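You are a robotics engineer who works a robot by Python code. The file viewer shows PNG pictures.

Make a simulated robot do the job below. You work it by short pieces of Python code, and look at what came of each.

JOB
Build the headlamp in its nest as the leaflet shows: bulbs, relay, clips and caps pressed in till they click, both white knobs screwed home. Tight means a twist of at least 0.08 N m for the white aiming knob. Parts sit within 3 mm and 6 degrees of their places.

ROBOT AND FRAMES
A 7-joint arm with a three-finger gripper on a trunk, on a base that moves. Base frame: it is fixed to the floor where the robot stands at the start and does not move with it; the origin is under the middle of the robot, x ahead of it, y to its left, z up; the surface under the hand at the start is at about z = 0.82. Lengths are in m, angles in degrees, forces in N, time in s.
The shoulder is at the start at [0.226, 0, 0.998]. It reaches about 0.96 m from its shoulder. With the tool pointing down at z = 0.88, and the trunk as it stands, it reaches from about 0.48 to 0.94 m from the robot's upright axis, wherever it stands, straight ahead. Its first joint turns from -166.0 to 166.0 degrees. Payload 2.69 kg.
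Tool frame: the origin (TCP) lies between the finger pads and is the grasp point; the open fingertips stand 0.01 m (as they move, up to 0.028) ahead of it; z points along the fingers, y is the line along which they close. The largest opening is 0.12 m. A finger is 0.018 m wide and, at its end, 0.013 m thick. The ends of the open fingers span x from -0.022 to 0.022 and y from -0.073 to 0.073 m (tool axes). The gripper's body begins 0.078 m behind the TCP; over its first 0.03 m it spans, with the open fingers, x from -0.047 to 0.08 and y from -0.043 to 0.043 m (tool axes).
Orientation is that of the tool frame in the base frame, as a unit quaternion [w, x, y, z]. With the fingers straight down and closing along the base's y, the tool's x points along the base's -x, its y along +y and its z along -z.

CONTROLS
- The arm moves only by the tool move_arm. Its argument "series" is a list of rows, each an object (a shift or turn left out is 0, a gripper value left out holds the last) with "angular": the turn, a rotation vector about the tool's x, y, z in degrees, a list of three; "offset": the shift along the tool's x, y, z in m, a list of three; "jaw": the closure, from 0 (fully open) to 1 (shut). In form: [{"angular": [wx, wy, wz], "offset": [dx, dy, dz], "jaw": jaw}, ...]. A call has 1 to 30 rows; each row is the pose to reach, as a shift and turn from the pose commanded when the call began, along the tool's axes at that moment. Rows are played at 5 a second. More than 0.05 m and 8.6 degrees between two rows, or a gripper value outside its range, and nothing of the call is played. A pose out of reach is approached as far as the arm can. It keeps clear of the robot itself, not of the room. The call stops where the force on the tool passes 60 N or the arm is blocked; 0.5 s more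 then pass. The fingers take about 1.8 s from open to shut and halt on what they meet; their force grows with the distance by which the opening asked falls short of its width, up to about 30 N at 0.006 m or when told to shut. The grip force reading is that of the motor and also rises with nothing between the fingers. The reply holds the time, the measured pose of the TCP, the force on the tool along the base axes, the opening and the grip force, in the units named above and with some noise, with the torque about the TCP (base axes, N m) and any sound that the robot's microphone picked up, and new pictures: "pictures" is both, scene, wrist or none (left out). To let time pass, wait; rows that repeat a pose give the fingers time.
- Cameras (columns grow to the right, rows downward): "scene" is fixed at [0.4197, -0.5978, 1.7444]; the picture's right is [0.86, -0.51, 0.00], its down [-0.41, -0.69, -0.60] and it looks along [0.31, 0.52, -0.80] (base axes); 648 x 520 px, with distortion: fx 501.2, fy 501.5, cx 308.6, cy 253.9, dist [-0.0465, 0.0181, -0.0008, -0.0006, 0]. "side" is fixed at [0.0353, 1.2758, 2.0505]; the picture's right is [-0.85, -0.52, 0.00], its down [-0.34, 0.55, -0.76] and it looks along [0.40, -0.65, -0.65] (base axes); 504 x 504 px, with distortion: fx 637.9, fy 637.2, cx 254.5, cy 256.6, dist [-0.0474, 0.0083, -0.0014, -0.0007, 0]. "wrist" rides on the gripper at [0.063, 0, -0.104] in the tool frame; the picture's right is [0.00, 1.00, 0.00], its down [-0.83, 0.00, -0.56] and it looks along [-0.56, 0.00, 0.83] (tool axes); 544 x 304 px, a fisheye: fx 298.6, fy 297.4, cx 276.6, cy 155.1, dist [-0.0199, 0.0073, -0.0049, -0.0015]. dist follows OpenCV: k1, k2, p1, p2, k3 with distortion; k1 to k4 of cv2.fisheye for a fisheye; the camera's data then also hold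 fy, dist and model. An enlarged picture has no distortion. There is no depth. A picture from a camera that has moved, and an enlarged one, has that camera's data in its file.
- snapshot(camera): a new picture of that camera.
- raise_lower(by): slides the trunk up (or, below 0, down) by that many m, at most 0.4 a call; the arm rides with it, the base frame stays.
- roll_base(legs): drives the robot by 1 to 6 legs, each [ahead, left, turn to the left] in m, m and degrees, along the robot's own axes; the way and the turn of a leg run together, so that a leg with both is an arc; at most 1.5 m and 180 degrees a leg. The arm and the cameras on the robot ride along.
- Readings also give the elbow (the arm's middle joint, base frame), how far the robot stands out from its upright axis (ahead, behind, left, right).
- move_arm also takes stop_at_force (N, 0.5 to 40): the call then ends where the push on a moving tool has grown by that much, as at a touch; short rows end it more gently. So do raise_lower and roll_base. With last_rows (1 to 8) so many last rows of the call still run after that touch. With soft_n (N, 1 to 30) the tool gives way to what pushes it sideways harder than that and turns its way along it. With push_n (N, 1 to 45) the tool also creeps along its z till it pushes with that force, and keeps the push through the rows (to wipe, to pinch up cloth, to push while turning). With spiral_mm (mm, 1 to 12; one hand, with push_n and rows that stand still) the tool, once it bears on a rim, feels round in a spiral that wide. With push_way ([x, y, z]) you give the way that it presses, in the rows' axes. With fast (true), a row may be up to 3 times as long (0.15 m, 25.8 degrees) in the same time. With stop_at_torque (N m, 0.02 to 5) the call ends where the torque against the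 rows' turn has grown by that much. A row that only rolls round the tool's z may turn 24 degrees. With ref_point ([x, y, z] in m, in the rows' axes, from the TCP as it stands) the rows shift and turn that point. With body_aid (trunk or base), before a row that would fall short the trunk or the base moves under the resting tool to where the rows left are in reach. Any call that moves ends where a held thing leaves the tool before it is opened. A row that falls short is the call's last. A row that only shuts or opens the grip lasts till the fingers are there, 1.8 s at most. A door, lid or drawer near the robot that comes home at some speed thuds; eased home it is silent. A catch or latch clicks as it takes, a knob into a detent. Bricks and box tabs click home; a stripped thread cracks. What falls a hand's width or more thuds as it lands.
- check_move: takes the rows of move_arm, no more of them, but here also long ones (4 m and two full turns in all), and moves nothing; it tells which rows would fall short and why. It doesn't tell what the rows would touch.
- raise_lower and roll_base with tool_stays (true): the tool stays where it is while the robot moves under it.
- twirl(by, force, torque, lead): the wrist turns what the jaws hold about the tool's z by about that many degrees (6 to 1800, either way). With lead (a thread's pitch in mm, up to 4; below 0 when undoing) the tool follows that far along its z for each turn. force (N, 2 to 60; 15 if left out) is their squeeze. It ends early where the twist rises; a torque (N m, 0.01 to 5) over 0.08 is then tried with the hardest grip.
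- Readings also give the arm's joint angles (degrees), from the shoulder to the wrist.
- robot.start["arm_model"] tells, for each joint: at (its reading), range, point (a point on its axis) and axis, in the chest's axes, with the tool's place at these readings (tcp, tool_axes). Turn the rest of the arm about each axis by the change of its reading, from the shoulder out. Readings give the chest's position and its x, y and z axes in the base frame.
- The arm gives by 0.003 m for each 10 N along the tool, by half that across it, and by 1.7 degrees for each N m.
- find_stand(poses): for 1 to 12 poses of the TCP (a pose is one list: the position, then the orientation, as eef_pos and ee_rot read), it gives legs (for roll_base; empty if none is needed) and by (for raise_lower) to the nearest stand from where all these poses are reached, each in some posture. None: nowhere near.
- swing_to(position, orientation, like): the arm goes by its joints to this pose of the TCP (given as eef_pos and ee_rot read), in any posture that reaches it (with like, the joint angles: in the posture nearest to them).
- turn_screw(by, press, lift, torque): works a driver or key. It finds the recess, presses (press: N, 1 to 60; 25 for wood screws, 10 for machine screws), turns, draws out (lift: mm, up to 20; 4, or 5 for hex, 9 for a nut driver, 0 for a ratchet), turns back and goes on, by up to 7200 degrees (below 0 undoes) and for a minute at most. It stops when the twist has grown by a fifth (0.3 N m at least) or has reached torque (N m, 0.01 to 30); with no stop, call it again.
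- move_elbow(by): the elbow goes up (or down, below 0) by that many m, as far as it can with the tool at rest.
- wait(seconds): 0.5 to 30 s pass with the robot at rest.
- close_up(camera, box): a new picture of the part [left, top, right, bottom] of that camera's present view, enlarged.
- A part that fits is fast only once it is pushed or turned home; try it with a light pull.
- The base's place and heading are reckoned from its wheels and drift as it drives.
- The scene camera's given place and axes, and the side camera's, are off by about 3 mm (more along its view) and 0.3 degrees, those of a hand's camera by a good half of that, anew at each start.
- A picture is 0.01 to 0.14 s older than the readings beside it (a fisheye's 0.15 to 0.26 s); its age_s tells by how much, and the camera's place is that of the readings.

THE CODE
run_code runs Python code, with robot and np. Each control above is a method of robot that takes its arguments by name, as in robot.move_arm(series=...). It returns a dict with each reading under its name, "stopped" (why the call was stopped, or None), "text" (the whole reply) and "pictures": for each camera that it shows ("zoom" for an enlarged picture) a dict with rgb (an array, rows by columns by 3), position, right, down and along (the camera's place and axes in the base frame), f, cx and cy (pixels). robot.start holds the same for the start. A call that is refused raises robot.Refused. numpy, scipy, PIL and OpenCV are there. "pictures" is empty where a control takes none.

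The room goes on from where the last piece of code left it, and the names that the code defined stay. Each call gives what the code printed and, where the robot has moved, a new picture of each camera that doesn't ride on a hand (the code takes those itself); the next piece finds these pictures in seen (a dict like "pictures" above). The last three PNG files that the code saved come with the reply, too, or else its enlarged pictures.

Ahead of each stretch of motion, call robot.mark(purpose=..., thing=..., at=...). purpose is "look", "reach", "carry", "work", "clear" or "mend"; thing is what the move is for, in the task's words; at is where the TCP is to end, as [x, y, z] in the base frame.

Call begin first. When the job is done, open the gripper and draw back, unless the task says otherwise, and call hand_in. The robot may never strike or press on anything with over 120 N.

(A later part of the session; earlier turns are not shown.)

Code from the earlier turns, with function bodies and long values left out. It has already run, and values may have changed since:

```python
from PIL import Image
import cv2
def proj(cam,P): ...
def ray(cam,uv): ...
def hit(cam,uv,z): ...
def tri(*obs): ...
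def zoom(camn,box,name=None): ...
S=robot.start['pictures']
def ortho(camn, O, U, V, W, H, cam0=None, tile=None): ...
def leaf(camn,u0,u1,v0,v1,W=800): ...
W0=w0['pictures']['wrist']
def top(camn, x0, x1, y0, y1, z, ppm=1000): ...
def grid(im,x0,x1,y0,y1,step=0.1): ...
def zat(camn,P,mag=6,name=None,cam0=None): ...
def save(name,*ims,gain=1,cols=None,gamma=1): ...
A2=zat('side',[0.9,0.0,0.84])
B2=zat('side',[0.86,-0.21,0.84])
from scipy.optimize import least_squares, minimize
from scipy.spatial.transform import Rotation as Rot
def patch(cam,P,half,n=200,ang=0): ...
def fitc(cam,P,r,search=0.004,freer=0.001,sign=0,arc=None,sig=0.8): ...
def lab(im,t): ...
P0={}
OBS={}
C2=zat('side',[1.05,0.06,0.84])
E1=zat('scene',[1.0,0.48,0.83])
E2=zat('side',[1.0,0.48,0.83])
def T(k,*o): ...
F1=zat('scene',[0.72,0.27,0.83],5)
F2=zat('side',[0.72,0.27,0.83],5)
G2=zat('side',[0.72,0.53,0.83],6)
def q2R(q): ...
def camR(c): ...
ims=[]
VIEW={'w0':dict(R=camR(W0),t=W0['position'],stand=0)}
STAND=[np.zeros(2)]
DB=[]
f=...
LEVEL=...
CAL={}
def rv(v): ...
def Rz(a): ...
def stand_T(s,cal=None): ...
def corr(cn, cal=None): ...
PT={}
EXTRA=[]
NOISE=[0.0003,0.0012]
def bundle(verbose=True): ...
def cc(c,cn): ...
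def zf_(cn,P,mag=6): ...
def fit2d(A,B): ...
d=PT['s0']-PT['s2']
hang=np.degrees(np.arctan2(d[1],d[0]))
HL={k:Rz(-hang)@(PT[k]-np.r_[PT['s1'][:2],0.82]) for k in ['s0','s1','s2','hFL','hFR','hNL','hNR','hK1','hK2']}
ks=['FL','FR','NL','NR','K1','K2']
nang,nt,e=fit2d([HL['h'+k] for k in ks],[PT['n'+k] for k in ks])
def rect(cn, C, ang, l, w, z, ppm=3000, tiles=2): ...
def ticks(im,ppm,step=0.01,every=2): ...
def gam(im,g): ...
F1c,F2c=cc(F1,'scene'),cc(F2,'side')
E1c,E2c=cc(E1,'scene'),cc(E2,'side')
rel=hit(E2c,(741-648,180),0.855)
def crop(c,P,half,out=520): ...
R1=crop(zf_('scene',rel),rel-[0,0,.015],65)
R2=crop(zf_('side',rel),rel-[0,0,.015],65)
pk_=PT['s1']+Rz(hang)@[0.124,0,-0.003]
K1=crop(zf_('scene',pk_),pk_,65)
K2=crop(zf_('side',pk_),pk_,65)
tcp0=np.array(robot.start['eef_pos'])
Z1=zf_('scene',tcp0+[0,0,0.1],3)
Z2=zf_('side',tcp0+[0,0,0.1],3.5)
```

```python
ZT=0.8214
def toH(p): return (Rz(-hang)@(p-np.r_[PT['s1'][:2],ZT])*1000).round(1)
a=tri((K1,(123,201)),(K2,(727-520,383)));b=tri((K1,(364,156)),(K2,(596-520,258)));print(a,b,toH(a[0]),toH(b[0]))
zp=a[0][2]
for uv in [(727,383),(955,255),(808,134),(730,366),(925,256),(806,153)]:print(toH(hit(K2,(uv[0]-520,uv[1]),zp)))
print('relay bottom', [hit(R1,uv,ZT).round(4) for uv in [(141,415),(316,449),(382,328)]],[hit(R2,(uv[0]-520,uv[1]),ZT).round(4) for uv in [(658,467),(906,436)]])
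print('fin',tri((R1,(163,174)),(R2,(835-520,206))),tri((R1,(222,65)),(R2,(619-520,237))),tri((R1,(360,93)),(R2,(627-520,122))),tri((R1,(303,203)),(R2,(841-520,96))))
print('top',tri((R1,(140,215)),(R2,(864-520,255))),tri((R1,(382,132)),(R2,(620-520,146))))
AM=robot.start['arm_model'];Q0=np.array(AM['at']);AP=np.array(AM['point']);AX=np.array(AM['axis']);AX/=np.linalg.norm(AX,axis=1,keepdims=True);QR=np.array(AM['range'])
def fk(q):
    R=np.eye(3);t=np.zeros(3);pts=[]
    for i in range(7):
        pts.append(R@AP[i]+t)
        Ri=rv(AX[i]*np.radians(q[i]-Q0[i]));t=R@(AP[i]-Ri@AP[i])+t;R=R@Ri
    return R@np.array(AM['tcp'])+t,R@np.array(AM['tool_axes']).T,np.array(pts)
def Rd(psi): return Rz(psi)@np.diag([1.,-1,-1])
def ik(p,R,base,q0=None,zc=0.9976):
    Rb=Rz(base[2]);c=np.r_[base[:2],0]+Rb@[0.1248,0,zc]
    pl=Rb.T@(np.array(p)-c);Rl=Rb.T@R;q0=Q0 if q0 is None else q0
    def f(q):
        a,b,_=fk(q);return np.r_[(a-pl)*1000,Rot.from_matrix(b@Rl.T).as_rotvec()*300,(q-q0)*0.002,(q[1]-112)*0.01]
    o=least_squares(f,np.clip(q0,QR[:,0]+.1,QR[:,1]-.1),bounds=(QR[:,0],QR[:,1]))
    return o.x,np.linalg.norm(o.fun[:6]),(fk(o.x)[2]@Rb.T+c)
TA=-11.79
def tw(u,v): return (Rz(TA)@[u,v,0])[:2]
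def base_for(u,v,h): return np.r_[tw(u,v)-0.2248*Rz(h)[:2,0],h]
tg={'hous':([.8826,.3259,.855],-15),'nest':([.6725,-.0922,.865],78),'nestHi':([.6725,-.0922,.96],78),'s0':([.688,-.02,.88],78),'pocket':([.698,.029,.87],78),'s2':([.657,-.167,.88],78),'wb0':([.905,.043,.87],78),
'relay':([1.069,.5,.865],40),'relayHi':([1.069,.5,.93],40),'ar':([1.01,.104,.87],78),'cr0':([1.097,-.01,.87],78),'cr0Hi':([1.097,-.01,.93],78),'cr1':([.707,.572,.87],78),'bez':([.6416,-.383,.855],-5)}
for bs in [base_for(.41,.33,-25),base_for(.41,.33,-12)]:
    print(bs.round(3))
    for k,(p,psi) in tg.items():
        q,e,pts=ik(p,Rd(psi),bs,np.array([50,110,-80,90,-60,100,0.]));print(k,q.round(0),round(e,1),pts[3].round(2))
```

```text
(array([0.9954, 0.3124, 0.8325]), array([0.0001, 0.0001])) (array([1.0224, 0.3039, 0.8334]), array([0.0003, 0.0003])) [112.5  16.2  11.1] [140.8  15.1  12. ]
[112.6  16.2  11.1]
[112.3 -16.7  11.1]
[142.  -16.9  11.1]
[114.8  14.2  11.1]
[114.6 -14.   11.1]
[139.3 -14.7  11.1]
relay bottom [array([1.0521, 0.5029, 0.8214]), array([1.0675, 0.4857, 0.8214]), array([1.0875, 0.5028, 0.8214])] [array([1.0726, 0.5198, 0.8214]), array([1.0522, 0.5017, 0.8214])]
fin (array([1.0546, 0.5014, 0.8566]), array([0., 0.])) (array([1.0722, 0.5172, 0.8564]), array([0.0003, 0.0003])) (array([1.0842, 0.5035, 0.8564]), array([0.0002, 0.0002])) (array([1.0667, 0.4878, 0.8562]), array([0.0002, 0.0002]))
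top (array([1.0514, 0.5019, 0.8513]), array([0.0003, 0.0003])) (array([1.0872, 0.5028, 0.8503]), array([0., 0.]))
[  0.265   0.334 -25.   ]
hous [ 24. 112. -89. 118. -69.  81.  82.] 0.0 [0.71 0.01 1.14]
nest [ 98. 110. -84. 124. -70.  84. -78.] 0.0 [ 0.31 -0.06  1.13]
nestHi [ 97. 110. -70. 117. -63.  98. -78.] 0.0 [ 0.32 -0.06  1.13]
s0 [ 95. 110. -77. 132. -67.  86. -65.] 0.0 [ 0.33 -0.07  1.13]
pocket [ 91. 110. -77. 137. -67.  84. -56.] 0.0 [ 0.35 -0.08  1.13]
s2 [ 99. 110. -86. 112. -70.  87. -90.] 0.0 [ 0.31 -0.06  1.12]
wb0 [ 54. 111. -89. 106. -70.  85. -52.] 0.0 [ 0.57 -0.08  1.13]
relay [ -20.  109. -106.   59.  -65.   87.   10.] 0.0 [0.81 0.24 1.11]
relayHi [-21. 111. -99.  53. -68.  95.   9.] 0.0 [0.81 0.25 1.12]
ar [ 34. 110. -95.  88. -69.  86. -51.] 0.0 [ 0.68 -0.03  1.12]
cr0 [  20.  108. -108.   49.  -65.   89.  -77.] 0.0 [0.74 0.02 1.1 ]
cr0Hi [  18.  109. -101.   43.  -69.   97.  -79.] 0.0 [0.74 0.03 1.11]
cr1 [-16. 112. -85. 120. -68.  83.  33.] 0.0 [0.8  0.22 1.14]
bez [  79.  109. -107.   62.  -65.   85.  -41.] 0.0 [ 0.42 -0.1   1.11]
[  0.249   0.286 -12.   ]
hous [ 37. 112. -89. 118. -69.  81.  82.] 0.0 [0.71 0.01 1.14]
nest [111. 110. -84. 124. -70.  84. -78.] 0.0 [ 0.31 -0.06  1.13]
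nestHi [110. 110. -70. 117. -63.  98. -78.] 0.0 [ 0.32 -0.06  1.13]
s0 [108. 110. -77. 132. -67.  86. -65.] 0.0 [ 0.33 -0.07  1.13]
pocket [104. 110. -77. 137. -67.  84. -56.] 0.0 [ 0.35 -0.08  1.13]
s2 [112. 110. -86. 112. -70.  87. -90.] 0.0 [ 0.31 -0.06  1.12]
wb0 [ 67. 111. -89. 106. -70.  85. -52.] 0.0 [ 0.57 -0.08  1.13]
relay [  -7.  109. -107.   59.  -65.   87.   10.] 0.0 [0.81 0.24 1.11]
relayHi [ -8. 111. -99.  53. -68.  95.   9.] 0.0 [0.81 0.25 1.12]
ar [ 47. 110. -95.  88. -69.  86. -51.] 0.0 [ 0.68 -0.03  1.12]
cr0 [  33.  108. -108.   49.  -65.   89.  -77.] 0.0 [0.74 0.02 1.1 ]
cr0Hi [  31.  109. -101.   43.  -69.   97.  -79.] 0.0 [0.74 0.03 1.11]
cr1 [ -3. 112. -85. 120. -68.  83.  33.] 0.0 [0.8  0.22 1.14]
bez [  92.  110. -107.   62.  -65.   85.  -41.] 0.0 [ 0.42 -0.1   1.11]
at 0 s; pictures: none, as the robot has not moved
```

```python
scc,sdc=cc(S['scene'],'scene'),cc(S['side'],'side')
def tt(p): return (Rz(-TA)@np.array(p)).round(3)
print('feet',[hit(scc,uv,0.03).round(3) for uv in [(118,442),(44,490),(152,523)]],hit(sdc,(441,461),0.03).round(3),hit(sdc,(499,493),0.03).round(3))
print('table corners',[tt(hit(sdc,uv,ZT)) for uv in [(168,416),(0,268),(465,172)]],tt(hit(scc,(403,68),ZT)))
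print('legs',[tt(hit(sdc,uv,0.0)) for uv in [(413,335),(68,432),(447,303)]])
for zz in (0.75,0.82):print('blue',[tt(hit(scc,uv,zz)) for uv in [(375,46),(190,87)]],tt(hit(sdc,(97,487),zz)))
save('a.png',zoom('side',[0,260,260,504]),zoom('side',[330,150,504,380]))
print(robot.find_stand(poses=[list(p)+list(np.roll(Rot.from_matrix(Rd(psi)).as_quat(),1)) for p,psi in list(tg.values())[:12]])['text'])
```

```text
feet [array([0.11 , 0.148, 0.03 ]), array([-0.145,  0.12 ,  0.03 ]), array([ 0.123, -0.143,  0.03 ])] [ 0.109 -0.132  0.03 ] [-0.106 -0.114  0.03 ]
table corners [array([0.516, 0.752, 0.821]), array([1.266, 0.749, 0.821]), array([ 0.527, -0.644,  0.821])] [1.273 0.756 0.821]
legs [array([ 0.552, -0.587,  0.   ]), array([1.231, 0.723, 0.   ]), array([ 0.544, -0.864,  0.   ])]
blue [array([1.294, 1.011, 0.75 ]), array([0.615, 0.981, 0.75 ])] [0.531 0.957 0.75 ]
blue [array([1.24 , 0.905, 0.82 ]), array([0.61 , 0.877, 0.82 ])] [0.49  0.973 0.82 ]
legs: [[0.375, 0.3, 0.0]]
by: 0.0
at 0 s; pictures: scene, side, a.png
```

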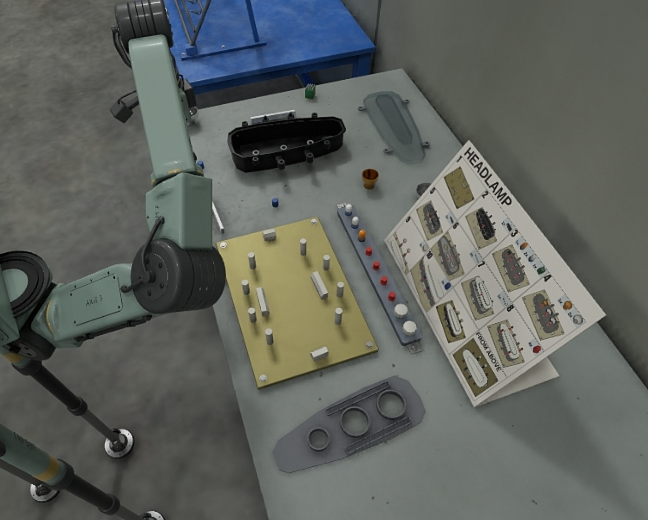

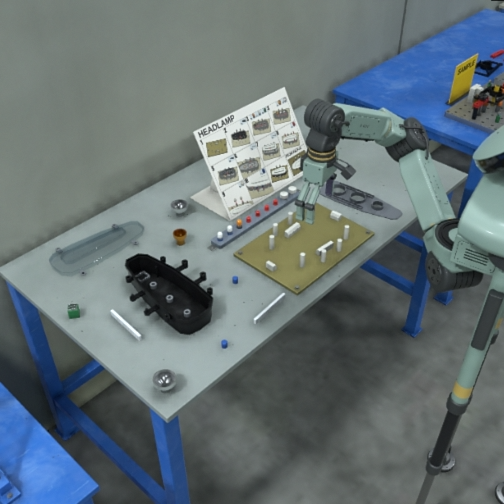

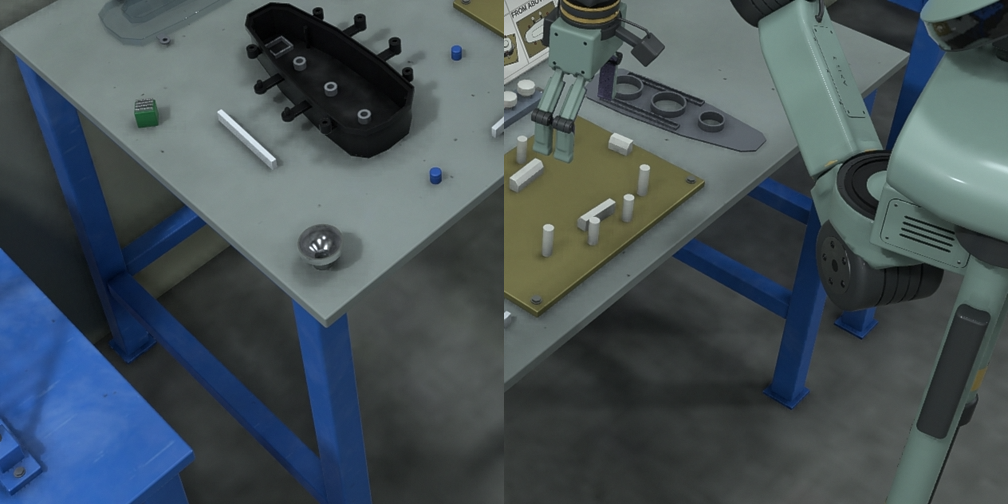

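```python
print(robot.start['eef_pos'],robot.start['ee_rot'])
LAST=robot.start
def leg_to(x,y,h):
    bx,by,bh=LAST['robot x, y, heading'];d=Rz(-bh)[:2,:2]@np.array([x-bx,y-by]);th=np.radians(h-bh)
    M=np.eye(2) if abs(th)<1e-4 else np.array([[np.sin(th),-(1-np.cos(th))],[1-np.cos(th),np.sin(th)]])/th
    a=np.linalg.solve(M,d);return [float(a[0]),float(a[1]),float(h-bh)]
bs=base_for(.41,.33,-20);lg=leg_to(*bs);print(bs,lg)
robot.mark(purpose='reach',thing='housing',at=[0.826,0.226,1.136])
LAST=robot.roll_base(legs=[lg]);print(LAST['text'])
w=robot.snapshot(camera='wrist')['pictures']['wrist'];Image.fromarray(w['rgb']).resize((1088,608),Image.LANCZOS).save('w.png')
```

```text
[0.5642, 0.1096, 1.1364] [0.0, -0.001, 1.0, 0.001]
[  0.25753467   0.31615081 -20.        ] [0.1988330781625946, 0.3572129339806042, -20.0]
t: 3.4
eef_pos: [0.8141, 0.241, 1.1366]
ee_rot: [0.0, 0.162, 0.987, 0.002]
force: [-0.2, -1.0, 0.2]
ft_torque: [0.06, -0.05, 0.01]
gripper_width: 0.1202
grasp_force: 0.0
joint angles: [44.6, 120.2, -52.6, 100.5, -49.4, 115.1, -104.3]
elbow: [0.6236, -0.007, 1.1983]
trunk travel left (down, up): [-0.575, 0.038]
robot x, y, heading: [0.2467, 0.3162, -18.7]
stands out: [0.61, 0.306, 0.306, 0.306]
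chest position: [0.3657, 0.2789, 0.9985]
chest axes: [[0.9471, -0.3209, 0.0002], [0.3209, 0.9471, 0.0004], [-0.0004, -0.0003, 1.0]]
at 3 s; pictures: scene, side, w.png
```

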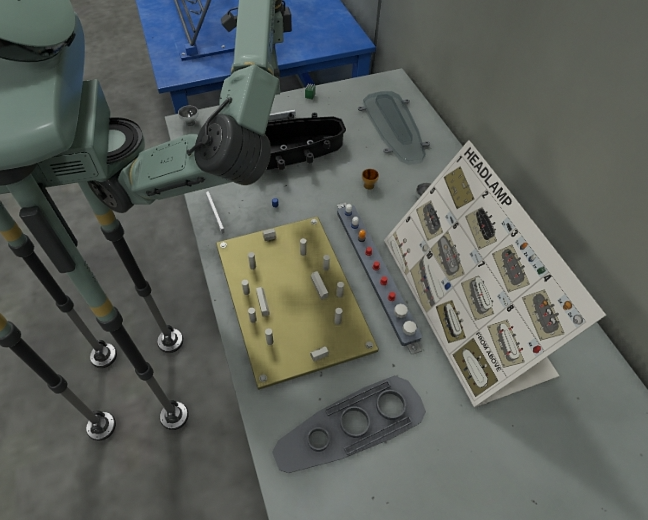

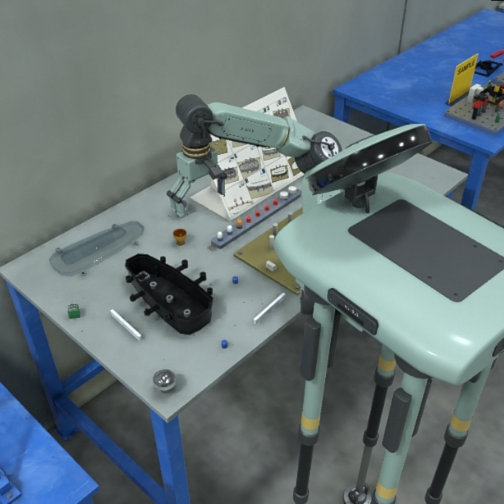

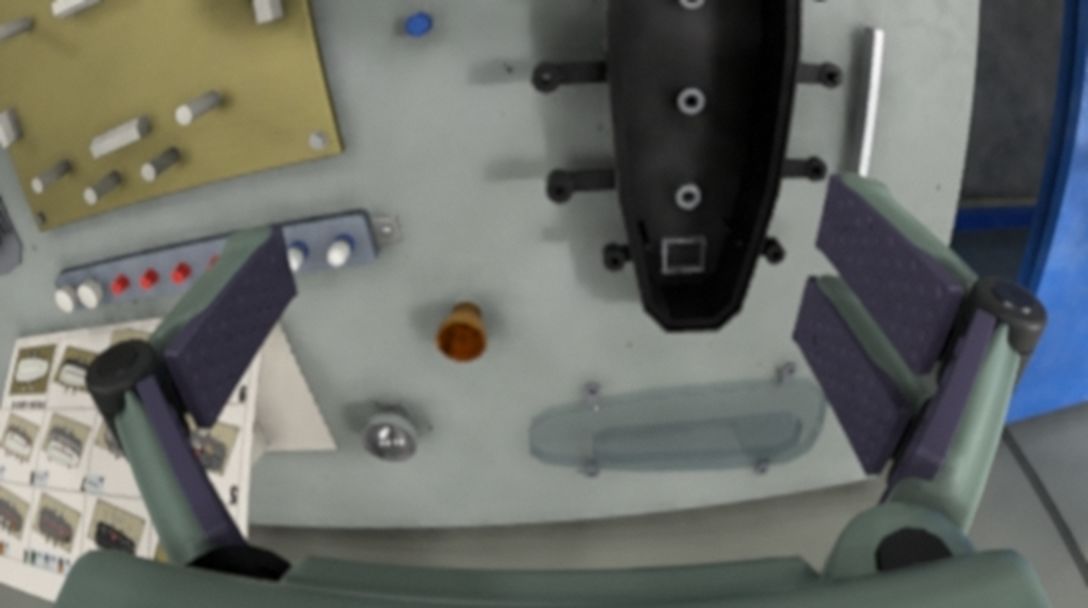

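```python
STAND.append(np.array(LAST['robot x, y, heading'][:2]));CUR=1
RAD={k:(0.007,1) for k in['nFL','nFR','nNL','nNR','nK1','nK2','nC1','nC2']}
RAD.update({k:(0.0052,-1) for k in['s0','s1','s2']});RAD.update({k:(0.0031,-1) for k in['hFL','hFR','hNL','hNR','hK1','hK2']})
RAD.update({k:(0.0036,-1) for k in['lA','lB','lC','lD']});RAD.update(bz0=(0.0174,-1),bz1=(0.0244,-1),ar=(0.0197,0),kn0=(0.0131,0),kn1=(0.0131,0))
WS={}
def wsnap(name):
    c=robot.snapshot(camera='wrist')['pictures']['wrist'];VIEW[name]=dict(R=camR(c),t=c['position'],stand=CUR);WS[name]=c;return c
def uncorr(P,cn):
    R,t=corr(cn);return R.T@(np.array(P)-t)
def wz(name,P,half=None,mag=5):
    # corrected wrist zoom around world point P
    c=WS[name];p=uncorr(P,name);u,v=proj(c,p)[0]
    if not(0<=u<544 and 0<=v<304): return None
    h=max(46,half/np.linalg.norm(p-c['position'])*300) if half else 272/mag
    return cc(zoom('wrist',[max(0,u-h),max(0,v-h),min(544,u+h),min(304,v+h)]),name)
def add(k,cn,f,sg=0.00025):
    R,t=corr(cn);DB[:]=[o for o in DB if not(o['k']==k and o['cam']==cn)]
    DB.append(dict(k=k,cam=cn,o=R.T@(f['o']-t),d=R.T@f['dir'],sg=sg))
def wfit(name,keys,search=0.003,mins=4,sg=0.00025,freer=0):
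    ims=[]
    for k in keys:
        P=PT.get(k,P0.get(k));rr,sgn=RAD[k];z=wz(name,P,half=rr*2+search)
        if z is None: print(k,'out');continue
        f=fitc(z,P,rr,search=search,sign=sgn,freer=freer)
        print(k,((f['C']-P)[:2]*1000).round(2),round(f['r']*1000,2),round(f['s'],1));ims.append(lab(gam(f['im'],.7),k))
        if f['s']>=mins: add(k,name,f,sg)
    return ims
wsnap('w1')
ims=wfit('w1',['s0','s1','hK1','hK2','hFL','hNL','ar','nFL','nK1','nK2','nFR','kn0','lC','lA','lD','lB'],search=0.009)
save('a.png',*ims,cols=8)
```

```text
s0 [-5.8  -1.96] 5.2 11.7
s1 [-5.64 -2.09] 5.2 13.6
hK1 [-5.67 -2.22] 3.1 5.8
hK2 [-9.65 -6.7 ] 3.1 4.0
hFL [-5.76 -1.87] 3.1 7.2
hNL [-6.09 -2.08] 3.1 8.9
ar [-5.85 -1.71] 19.7 5.3
nFL [-5.22 -1.77] 7.0 9.4
nK1 [-5.09 -1.42] 7.0 9.1
nK2 [-5.16 -1.13] 7.0 9.2
nFR [-5.   -1.39] 7.0 10.1
kn0 [-5.13 -0.65] 13.1 7.2
lC [-6.26 -1.23] 3.6 8.4
lA [-6.39 -1.71] 3.6 8.0
lD [-6.54 -0.94] 3.6 7.1
lB [-6.65 -1.3 ] 3.6 7.0
at 3 s; pictures: a.png
```

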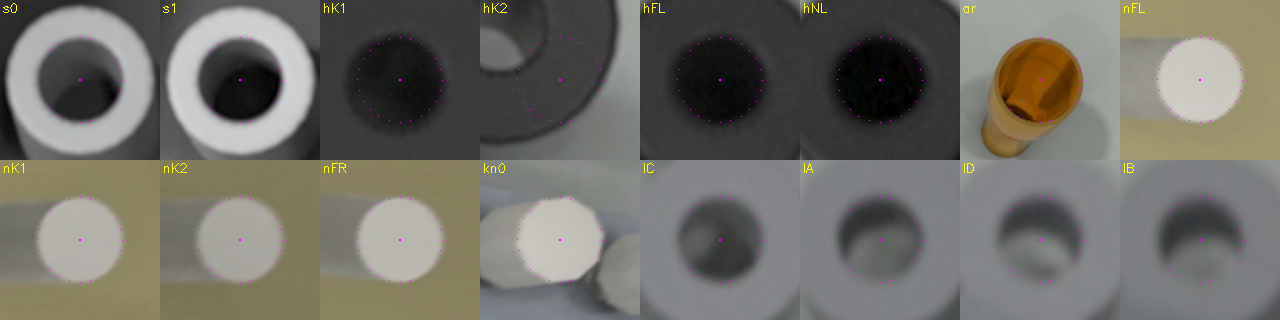

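```python
DB[:]=[o for o in DB if not(o['k'] in('hK1','hK2') and o['cam']=='w1')]
bundle()
from scipy.spatial.transform import Slerp
def to_rep(p,R=None):
    Rs,ts=stand_T(CUR);pr=Rs.T@(np.array(p,float)-ts)
    return pr if R is None else (pr,Rs.T@R)
def pose(r=None):
    r=r or LAST;Rs,ts=stand_T(CUR);return Rs@np.array(r['eef_pos'])+ts,Rs@q2R(r['ee_rot'])
def yaw(R): return np.degrees(np.arctan2(R[1,0],R[0,0]))
JAW=0.0
def plan(wps,jaw=None,v=0.2,w=40,acc=0.5,blend=0.04,jawspan=(0,1),p0=None,psi0=None):
    # wps: list of (xyz,psi); psi is unwrapped by the caller relative to PSI
    pm,Rm=pose();p0=pm if p0 is None else p0
    y=yaw(Rm);y=y+360*round((PSI-y)/360)
    K=[np.r_[p0,y]]+[np.r_[p,a] for p,a in wps];K=np.array(K,float)
    sc=np.array([1,1,1,v/w]);pts=[K[0]]
    for i in range(1,len(K)-1):
        a,b,c=K[i-1],K[i],K[i+1];la=np.linalg.norm((b-a)[:3])+1e-9;lc=np.linalg.norm((c-b)[:3])+1e-9
        fa=min(blend/la,0.5 if i>1 else 0.7);fc=min(blend/lc,0.5 if i<len(K)-2 else 0.7)
        A=b+(a-b)*fa;C=b+(c-b)*fc
        pts+=[(1-t)**2*A+2*t*(1-t)*b+t*t*C for t in np.linspace(0,1,12)]
    pts.append(K[-1]);pts=np.array(pts);d=np.diff(pts,axis=0)*sc
    s=np.r_[0,np.cumsum(np.maximum(np.linalg.norm(d[:,:3],axis=1),np.abs(d[:,3]))+1e-9)];L=s[-1]
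    vm=min(v,np.sqrt(L*acc));Tt=L/vm+vm/acc;n=max(2,int(np.ceil(Tt/0.2)));ta=vm/acc
    ts=np.arange(1,n+1)/n*Tt
    ss=np.where(ts<ta,.5*acc*ts**2,np.where(ts>Tt-ta,L-.5*acc*(Tt-ts)**2,.5*acc*ta**2+vm*(ts-ta)))
    Q=np.stack([np.interp(ss,s,pts[:,j]) for j in range(4)],1)
    tilt0=Rot.from_matrix(Rm@Rd(y).T).as_rotvec();out=[]
    for i,q in enumerate(Q):
        fr=(i+1)/n;R=rv(tilt0*max(0,1-fr*2))@rv(TILT*min(1,fr*2))@Rd(q[3])
        j=None if jaw is None else JAW+(jaw-JAW)*np.clip((fr-jawspan[0])/(jawspan[1]-jawspan[0]),0,1)
        out.append((q[:3],R,j))
    return out
TILT=np.zeros(3);PSI=161.3
def rows_of(seq,ref=None):
    pm,Rm=ref or pose();rows=[]
    for p,R,j in seq:
        d=dict(offset=[float(x) for x in Rm.T@(p-pm)],angular=[float(x) for x in np.degrees(Rot.from_matrix(Rm.T@R).as_rotvec())])
        if j is not None:d['jaw']=float(np.clip(j,0,1))
        rows.append(d)
    return rows
def show(r):
    p,R=pose(r);print('t',r['t'],'p',p.round(4),'yaw %.2f'%yaw(R),'zaxis',R[:2,2].round(4),'F',r['force'],'T',r['ft_torque'],'w',r['gripper_width'],'g',r['grasp_force'],'q',np.round(r['joint angles']).astype(int).tolist(),'stop',r['stopped'])
    std=('t:','eef_pos','ee_rot','force:','ft_torque','gripper_width','grasp_force','joint angles','elbow','trunk travel','robot x','stands out','chest ')
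    for l in r['text'].split('\n'):
        if not l.startswith(std):print('   >',l)
def run(rows,**kw):
    global LAST,JAW
    LAST=robot.move_arm(series=rows,**kw)
    js=[x['jaw'] for x in rows if 'jaw' in x]
    if js:JAW=js[-1]
    show(LAST);return LAST
def go(wps,jaw=None,kw={},check=False,hold=0,**k):
    global PSI
    seq=plan(wps,jaw,**k);seq+=[seq[-1]]*hold
    if len(seq)>30: raise ValueError('too many rows %d'%len(seq))
    rows=rows_of(seq)
    if check:
        t=robot.check_move(series=rows)['text'];print(len(rows),t)
        if check=='only':return
    r=run(rows,**kw);PSI=wps[-1][1]
    if np.linalg.norm(pose()[0]-wps[-1][0])>0.002: print('   off target by',((pose()[0]-wps[-1][0])*1000).round(1))
    return r
def mark(purpose,thing,p): robot.mark(purpose=purpose,thing=thing,at=[round(float(x),4) for x in to_rep(p)])
d=PT['s0']-PT['s2'];hang=np.degrees(np.arctan2(d[1],d[0]))
tgt=np.r_[PT['s1'][:2],0.945]
go([(tgt,hang)],jaw=0.73,check='only')
```

```text
scene [-0.08  0.42 -0.64] [-0.13   0.193  0.237]
side [-0.29 -0.82  1.67] [ 0.091  0.071 -0.069]
wrist [0.08 0.07 0.21] [-0.073  0.038  0.151]
('st', 1) [5.5  3.18] [-0.074]
rms mm 0.11627903092296177 [('ar', 'side', np.float64(0.36)), ('lB', 'w1', np.float64(0.33)), ('lA', 'w1', np.float64(0.28)), ('ar', 'scene', np.float64(0.24)), ('lD', 'w1', np.float64(0.22)), ('lC', 'w1', np.float64(0.21))]
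25 every row is in reach
at 3 s; pictures: scene, side
```

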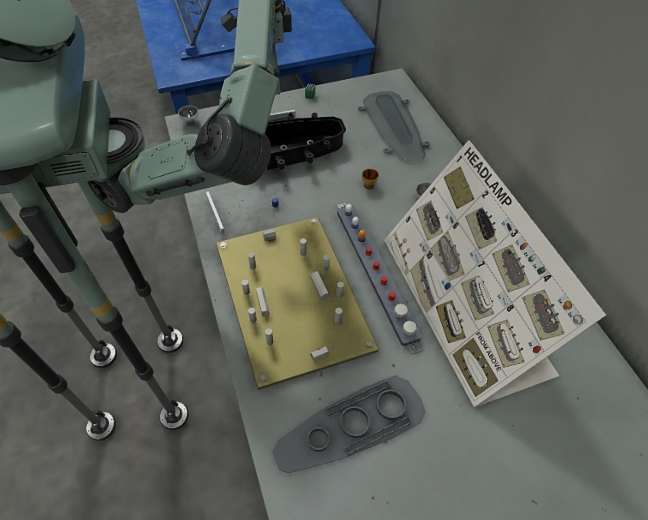

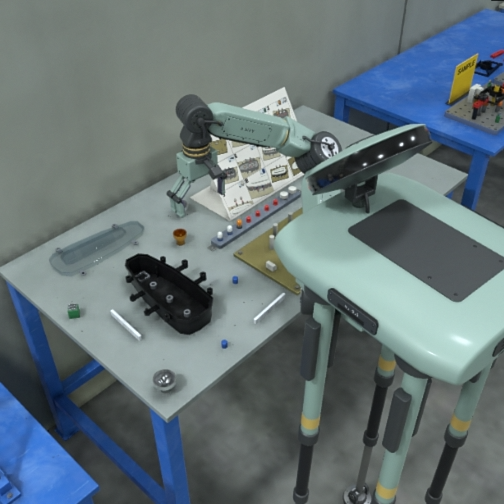

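```python
ims=[]
sideold={'cl0':A2,'cl1':A2,'cl2':B2,'cl3':B2,'cr0':C2,'cr1':G2}
for k in ['cl0','cl1','cl2','cl3','cr0','cr1']:
    P0[k]=P0[k]+[-0.004,0,-0.001]
    rr=0.0055 if k[:2]=='cl' else 0.0265
    for cn in['scene','side','w1']:
        if (k,cn) in[('cl0','w1'),('cr1','w1')]:continue
        z=zf_('scene',P0[k]) if cn=='scene' else cc(sideold[k],'side') if cn=='side' else wz('w1',P0[k],half=rr*2)
        f=fitc(z,P0[k],rr,search=0.003,freer=0.0012,sign=0);print(k,cn,f['C'].round(4),round(f['r'],5),round(f['s'],1));ims.append(lab(f['im'],k+cn));OBS[k,cn]=f
save('a.png',*ims,cols=8)
pk_=PT['s1']+Rz(hang)@[0.127,0,-0.006]
zp_=wz('w1',pk_,half=0.04)
save('b.png',ticks(gam(rect(zp_,pk_,hang,0.08,0.1,pk_[2],8000,1),.6),8000,0.005,2),wz('w1',P0['wb0'],half=0.03))
```

```text
cl0 scene [ 0.8781 -0.0815  0.8508] 0.00647 5.5
cl0 side [ 0.8778 -0.0784  0.8508] 0.00637 5.8
cl1 scene [ 0.8697 -0.1223  0.8506] 0.00643 5.7
cl1 side [ 0.8693 -0.1197  0.8506] 0.00643 5.7
cl1 w1 [ 0.8699 -0.1195  0.8506] 0.00639 6.0
cl2 scene [ 0.8611 -0.1634  0.8507] 0.00642 5.7
cl2 side [ 0.8606 -0.1605  0.8507] 0.0064 5.7
cl2 w1 [ 0.8614 -0.1603  0.8507] 0.00639 6.3
cl3 scene [ 0.8523 -0.2044  0.8508] 0.00642 5.7
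cl3 side [ 0.852  -0.2015  0.8508] 0.00646 5.6
cl3 w1 [ 0.8527 -0.2011  0.8508] 0.00639 6.3
cr0 scene [ 1.0936 -0.0119  0.8637] 0.02509 3.2
cr0 side [ 1.0954 -0.0093  0.8637] 0.02682 4.0
cr0 w1 [ 1.0943 -0.0098  0.8637] 0.02768 3.8
cr1 scene [0.7099 0.5676 0.8637] 0.02675 6.1
cr1 side [0.7094 0.5723 0.8637] 0.0278 4.1
at 3 s; pictures: a.png, b.png
```

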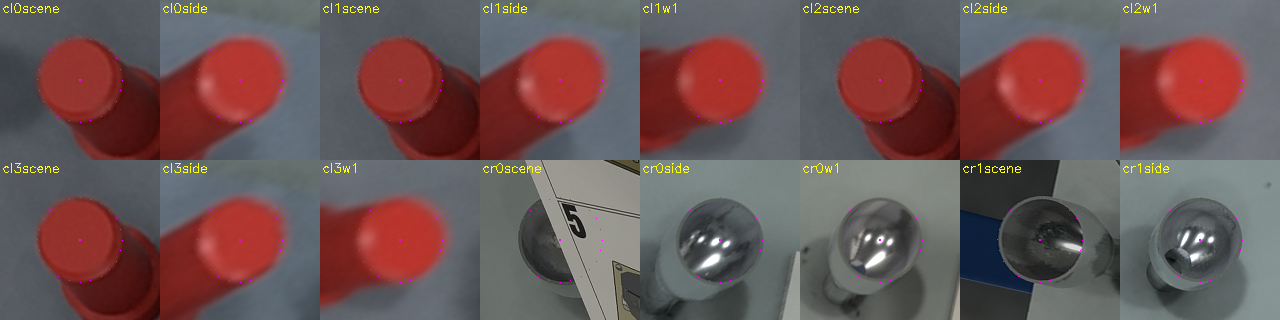

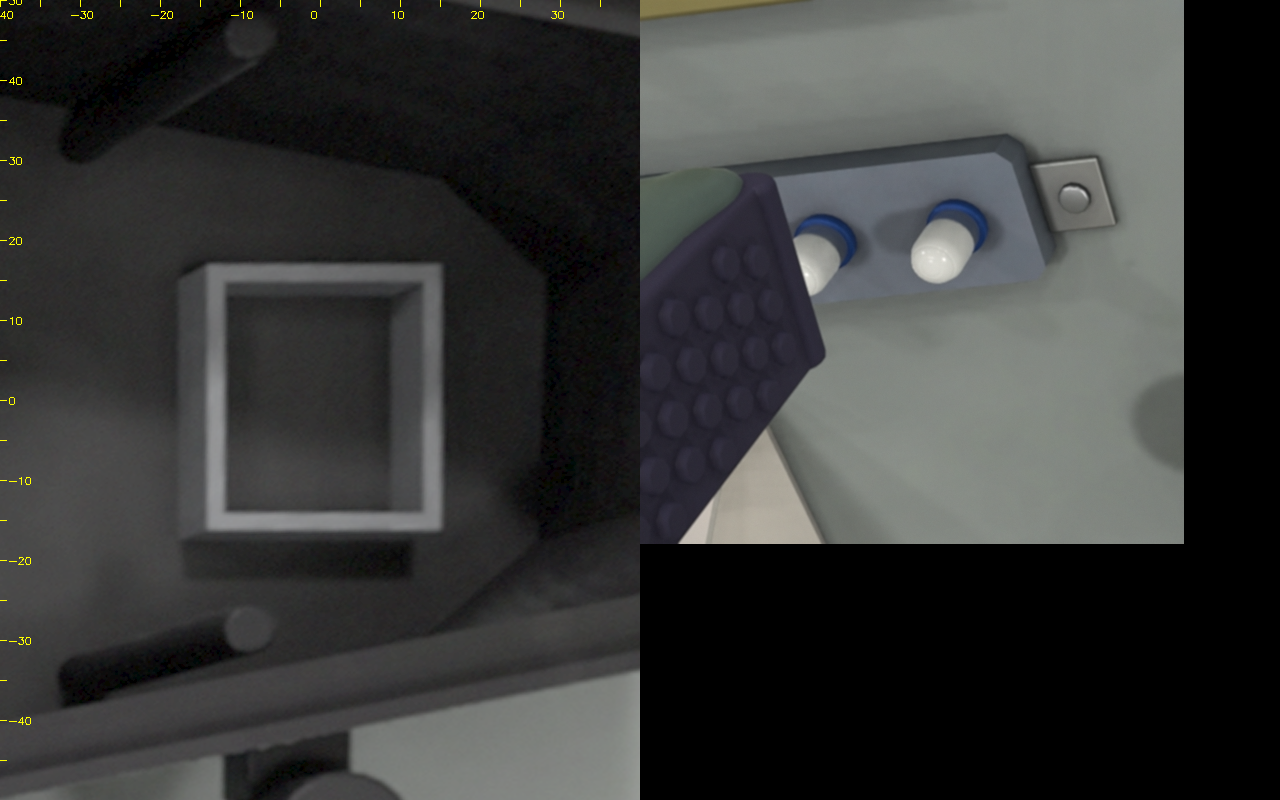

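```python
for k in ['cl0','cl1','cl2','cl3','cr0','cr1']:
    for cn in['scene','side','w1']:
        if (k,cn) in OBS and (k,cn)!=('cr0','scene'): add(k,cn,OBS[k,cn],0.0004 if k[:2]=='cl' else 0.001)
LEVEL+=[['cl0','cl1','cl2','cl3'],['cr0','cr1']];RAD.update({k:(0.0064,0) for k in['cl0','cl1','cl2','cl3']})
bundle(False);print({k:PT[k].round(4) for k in ['cl0','cl1','cl2','cl3','cr0','cr1','kn0','kn1','s1']})
tgt=np.r_[PT['s1'][:2],0.945]
mark('reach','housing',np.r_[PT['s1'][:2],0.855])
go([(tgt,hang)],jaw=0.73,jawspan=(0.1,0.7))
w=wsnap('w2');Image.fromarray(w['rgb']).resize((1088,608),Image.LANCZOS).save('w.png')
```

```text
{'cl0': array([ 0.8791, -0.0804,  0.849 ]), 'cl1': array([ 0.8704, -0.1215,  0.849 ]), 'cl2': array([ 0.8619, -0.1626,  0.849 ]), 'cl3': array([ 0.8532, -0.2036,  0.849 ]), 'cr0': array([ 1.0972, -0.012 ,  0.8612]), 'cr1': array([0.7108, 0.5709, 0.8612]), 'kn0': array([ 0.8445, -0.2448,  0.8552]), 'kn1': array([ 0.836 , -0.2858,  0.8552]), 's1': array([0.8826, 0.3261, 0.8371])}
t 8.7 p [0.886  0.3266 0.944 ] yaw -15.36 zaxis [-0.0008 -0.0059] F [-0.6, 0.6, -0.7] T [0.0, -0.03, 0.01] w 0.032 g 0.0 q [31, 111, -76, 112, -65, 95, 81] stop None
   > joints allow a turn about the tool's z of: [90.0, -260.0]
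   off target by [ 3.4  0.5 -1. ]
at 9 s; pictures: scene, side, w.png
```

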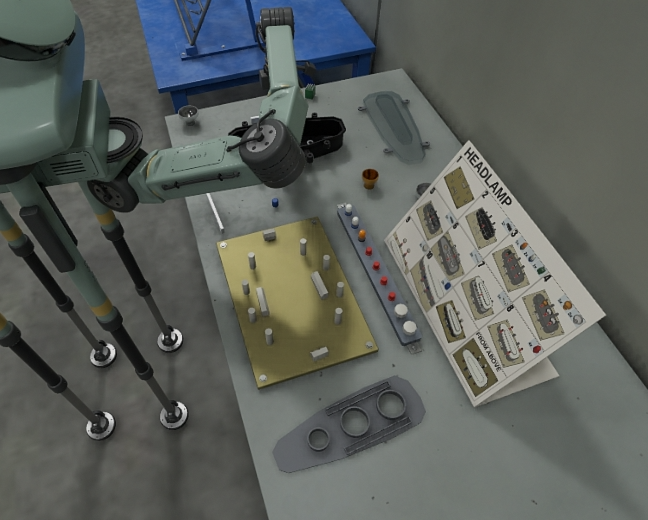

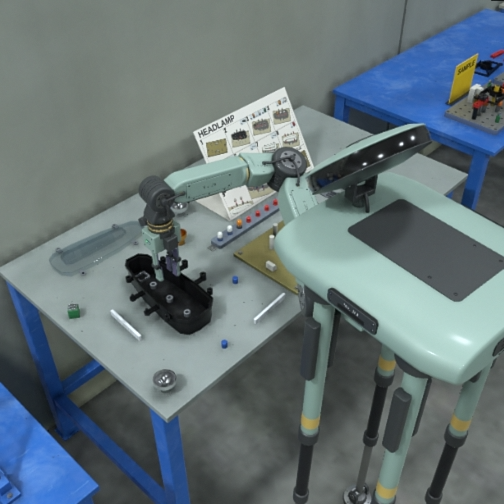

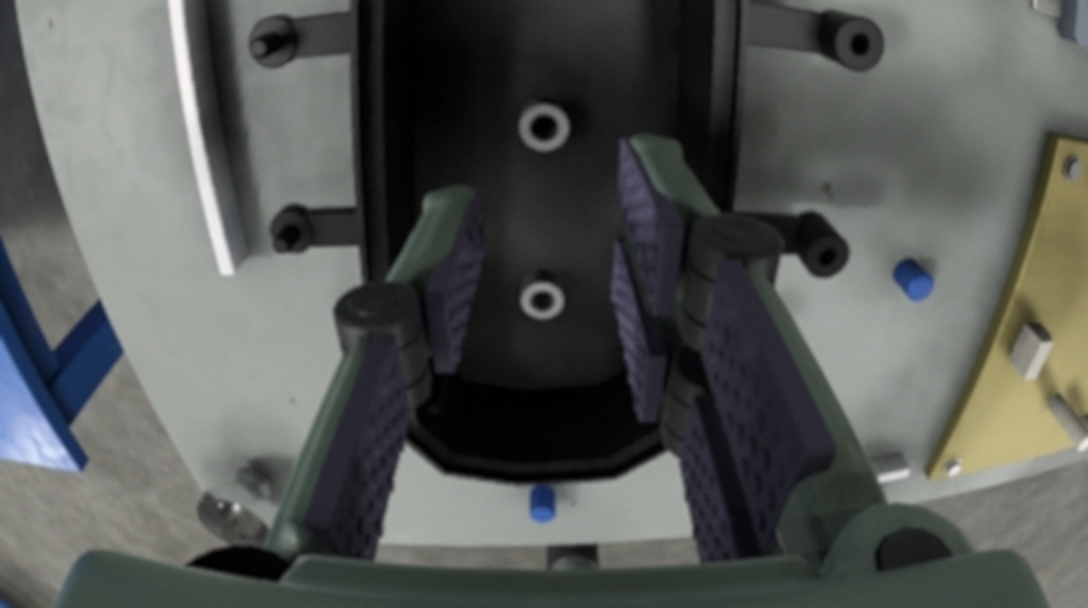

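```python
ims=wfit('w2',['s1','s2','hK1','hK2'],search=0.003)
save('a.png',*ims,cols=8)
bundle()
p,R=pose();print(p,PT['s1'])
def tcam(c):
    # camera in tool frame
    p,R=pose();d=dict(c);d['position']=R.T@(c['position']-p)
    for k in('right','down','along'):d[k]=R.T@c[k]
    return d
zt=cc(zoom('wrist',[190,50,380,240]),'w2');tz=tcam(zt);print(tz['position'],tz['along'],tz['right'])
zs=crop(zf_('side',p),p,130);ts_=tcam(zs)
def draw(c,lines,col=(255,255,0)):
    im=c['rgb'].copy()
    for L in lines:
        q=proj(c,L);cv2.polylines(im,[np.round(q*8).astype(np.int32)],False,col,1,cv2.LINE_AA,3)
    return im
def pads(w,zt):
    return [[(a,y,zt-0.04),(a,y,zt),(b,y,zt),(b,y,zt-0.04)] for a,b,y in[(-.009,.009,-w/2),(-.022,-.004,w/2),(.004,.022,w/2)]]
save('b.png',draw(tz,pads(0.032,0.028)),draw(ts_,pads(0.032,0.028)),gamma=0.7)
```

```text
s1 [5.55 2.88] 5.2 13.0
s2 [6.32 4.14] 5.2 10.8
hK1 [3.84 3.18] 3.1 7.8
hK2 [ 2.73 -1.09] 3.1 3.2
scene [ 1.49  1.88 -0.42] [-0.13   0.166  0.262]
side [-0.17  1.89  2.4 ] [ 0.105  0.048 -0.036]
wrist [2.25 1.32 1.23] [-0.117  0.061  0.144]
('st', 1) [4.71 3.06] [0.01]
rms mm 0.18639271854871245 [('s2', 'w2', np.float64(0.92)), ('hK1', 'w2', np.float64(0.82)), ('cr0', 'w1', np.float64(0.47)), ('cr0', 'side', np.float64(0.44)), ('ar', 'side', np.float64(0.41)), ('lB', 'w1', np.float64(0.34))]
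[0.88521052 0.32737058 0.944     ] [0.88468539 0.32859908 0.8365678 ]
[ 0.06158539  0.00184186 -0.10447928] [-0.55840678  0.00158071  0.82976781] [2.75922488e-03 1.00016824e+00 2.39273149e-04]
at 9 s; pictures: a.png, b.png
```

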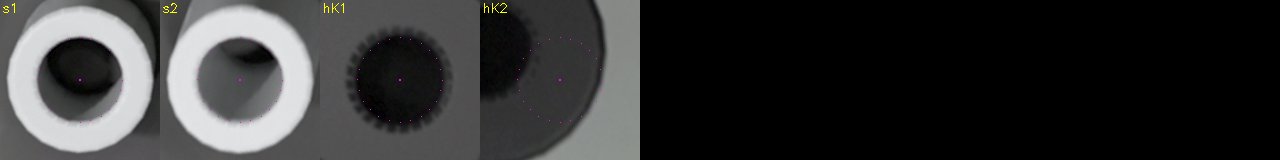

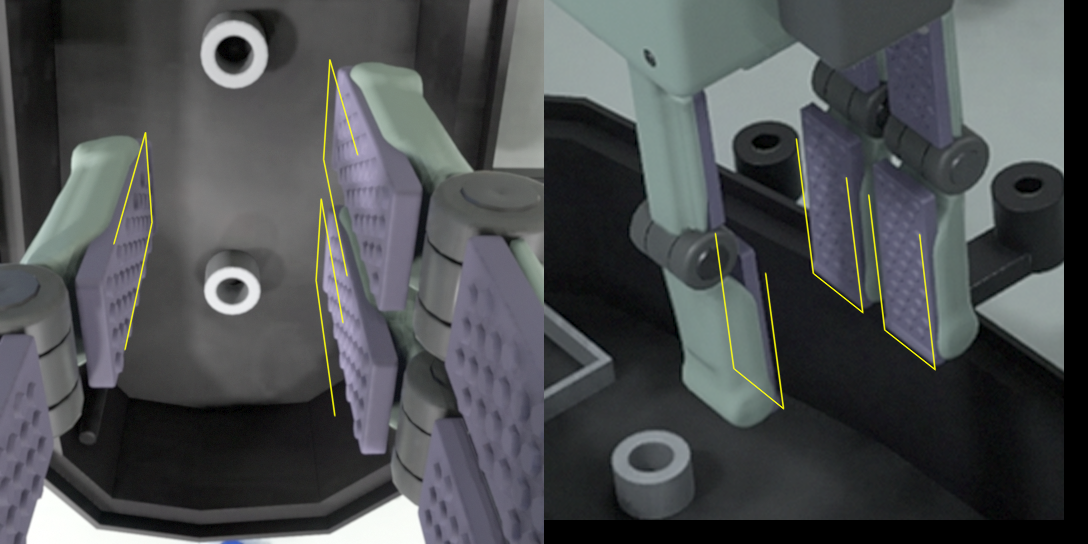

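```python
for n in['w0','w1','w2']:
    print(n,VIEW[n]['t'],CAL[('n',n)][:3].round(5)*1000,np.degrees(CAL[('n',n)][3:]).round(3))
c=robot.snapshot(camera='wrist')['pictures']['wrist'];print(c['position'],c['along'],c['age_s'],WS['w2']['along'],LAST['eef_pos'],LAST['ee_rot'])
Rr=q2R(LAST['ee_rot']);print(Rr.T@(c['position']-LAST['eef_pos']),Rr.T@c['along'],Rr.T@c['right'])
Rr=q2R(robot.start['ee_rot']);print(Rr.T@(W0['position']-robot.start['eef_pos']),Rr.T@W0['along'],Rr.T@W0['right'])
print(LAST['text'])
RAD.update(cap0=(0.0068,0),cap1=(0.0068,0),hK1=(0.0036,-1),hK2=(0.0036,-1))
ims=wfit('w2',['s1','s2','hK1','hK2','cap0','cap1'],search=0.003,freer=0.0004)
save('a.png',*ims,cols=8)
```

```text
w0 [0.4993 0.1082 1.2406] [-0.01 -0.03 -0.22] [ 0.021  0.04  -0.017]
w1 [0.7551 0.2619 1.2401] [0.06 0.05 0.15] [-0.017 -0.02  -0.063]
w2 [0.9418 0.3085 1.0488] [-0.06 -0.05  0.05] [0.005 0.028 0.06 ]
[0.9418 0.3085 1.0488] [-0.5372  0.1419 -0.8315] 0.182 [-0.5372  0.1419 -0.8315] [0.8805, 0.3242, 0.944] [0.003, 0.991, -0.133, 0.0]
[ 0.06335403 -0.00039518 -0.10475367] [-5.56268381e-01 -1.80943489e-04  8.31069886e-01] [0.00319219 1.00004933 0.0024502 ]
[ 0.06490246 -0.0010618  -0.10420246] [-0.55870462  0.00092379  0.82940462] [0.00319999 1.0000082  0.00110001]
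t: 8.7
eef_pos: [0.8805, 0.3242, 0.944]
ee_rot: [0.003, 0.991, -0.133, 0.0]
force: [-0.6, 0.6, -0.7]
ft_torque: [0.0, -0.03, 0.01]
gripper_width: 0.032
grasp_force: 0.0
joint angles: [31.3, 110.8, -75.7, 111.6, -65.4, 95.0, 80.6]
elbow: [0.7006, 0.0143, 1.1348]
joints allow a turn about the tool's z of: [90.0, -260.0]
trunk travel left (down, up): [-0.575, 0.038]
robot x, y, heading: [0.2469, 0.3164, -18.7]
stands out: [0.685, 0.306, 0.306, 0.306]
chest position: [0.3665, 0.2794, 0.9979]
chest axes: [[0.9471, -0.3209, -0.0001], [0.3209, 0.9471, 0.0], [0.0001, 0.0, 1.0]]
s1 [ 0.12 -0.53] 5.23 12.9
s2 [0.72 0.39] 5.23 11.0
hK1 [-0.96 -0.26] 3.28 9.2
hK2 [-0.17  0.66] 3.22 8.2
cap0 [-1.68  2.51] 6.46 4.2
cap1 [1.48 2.49] 6.63 3.7
at 9 s; pictures: a.png
```

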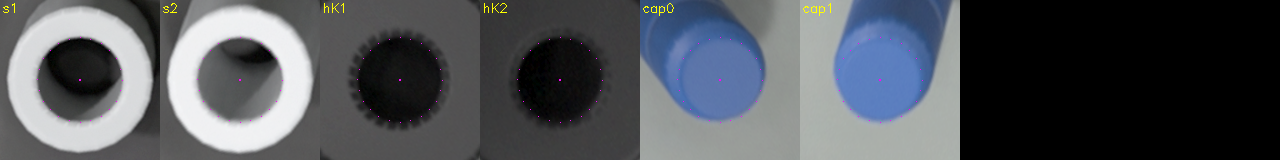

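```python
DB[:]=[o for o in DB if not(o['k'] in('cap0','cap1') and o['cam']=='w2')]
ims=[]
for k in ['cap0','cap1']:
    z=wz('w2',PT[k],half=0.02);f=fitc(z,PT[k]+[0,0.002,0],0.0066,search=0.003,freer=0);add(k,'w2',f,0.0006)
NOISE[:]=[0.001,0.007]
bundle()
for n in['w0','w1','w2']:
    print(n,CAL[('n',n)][:3].round(5)*1000,np.degrees(CAL[('n',n)][3:]).round(3))
def fkw(r):
    a,b,_=fk(np.array(r['joint angles']));Rc=np.array(r['chest axes']).T
    return np.array(r['chest position'])+Rc@a,Rc@b
a,b=fkw(LAST);print(a,LAST['eef_pos'],np.degrees(Rot.from_matrix(b@q2R(LAST['ee_rot']).T).as_rotvec()))
print(b.T@(WS['w2']['position']-a),b.T@WS['w2']['along'],b.T@WS['w2']['right'])
a,b=fkw(robot.start);print(b.T@(W0['position']-a),b.T@W0['along'],b.T@W0['right'])
for i in range(3):
    r_=robot.wait(seconds=0.5);c=robot.snapshot(camera='wrist')['pictures']['wrist'];print(r_['eef_pos'],r_['ee_rot'],r_['joint angles'],c['position'],c['along'],c['right'])
```

```text
scene [ 0.31  1.37 -1.  ] [-0.114  0.165  0.213]
side [0.27 1.3  2.43] [ 0.122  0.051 -0.082]
wrist [1.61 1.15 0.99] [-0.048  0.083  0.064]
('st', 1) [ 3.97 -0.68] [0.323]
rms mm 0.13969992128064976 [('cap0', 'w2', np.float64(0.56)), ('cr0', 'w1', np.float64(0.48)), ('cr0', 'side', np.float64(0.45)), ('ar', 'side', np.float64(0.37)), ('lB', 'w1', np.float64(0.34)), ('ar', 'scene', np.float64(0.3))]
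w0 [-0.03 -0.23 -0.43] [ 0.096  0.008 -0.137]
w1 [ 0.48  0.35 -0.03] [-0.004 -0.085 -0.509]
w2 [-0.47 -0.35  0.38] [-0.253  0.088  0.475]
[0.88010306 0.32424857 0.94325971] [0.8805, 0.3242, 0.944] [ 0.1590855   0.01891678 -0.04541666]
[ 0.06363755 -0.00077389 -0.10555959] [-0.55538218  0.00242449  0.8316532 ] [ 3.98163232e-03  1.00003721e+00 -1.28327353e-04]
[ 0.06379725 -0.00040556 -0.10530313] [-0.55754695  0.00347544  0.83017717] [ 0.00452286  1.00000333 -0.00109059]
[0.8802, 0.3241, 0.9442] [0.002, 0.991, -0.132, -0.001] [31.4, 110.9, -75.6, 111.7, -65.3, 95.0, 80.5] [0.9415 0.3085 1.0491] [-0.5368  0.1411 -0.8318] [-0.2587 -0.9659  0.0031]
[0.8802, 0.3241, 0.9442] [0.002, 0.991, -0.131, -0.001] [31.4, 110.9, -75.6, 111.7, -65.3, 95.0, 80.5] [0.9415 0.3085 1.049 ] [-0.537   0.1408 -0.8318] [-0.2584 -0.966   0.0032]
[0.8802, 0.3241, 0.9442] [0.002, 0.991, -0.131, -0.001] [31.4, 110.9, -75.6, 111.7, -65.3, 95.0, 80.5] [0.9415 0.3085 1.049 ] [-0.537   0.1408 -0.8318] [-0.2584 -0.966   0.0032]
at 10 s; pictures: scene, side, 196_zoom.png, 197_zoom.png
```

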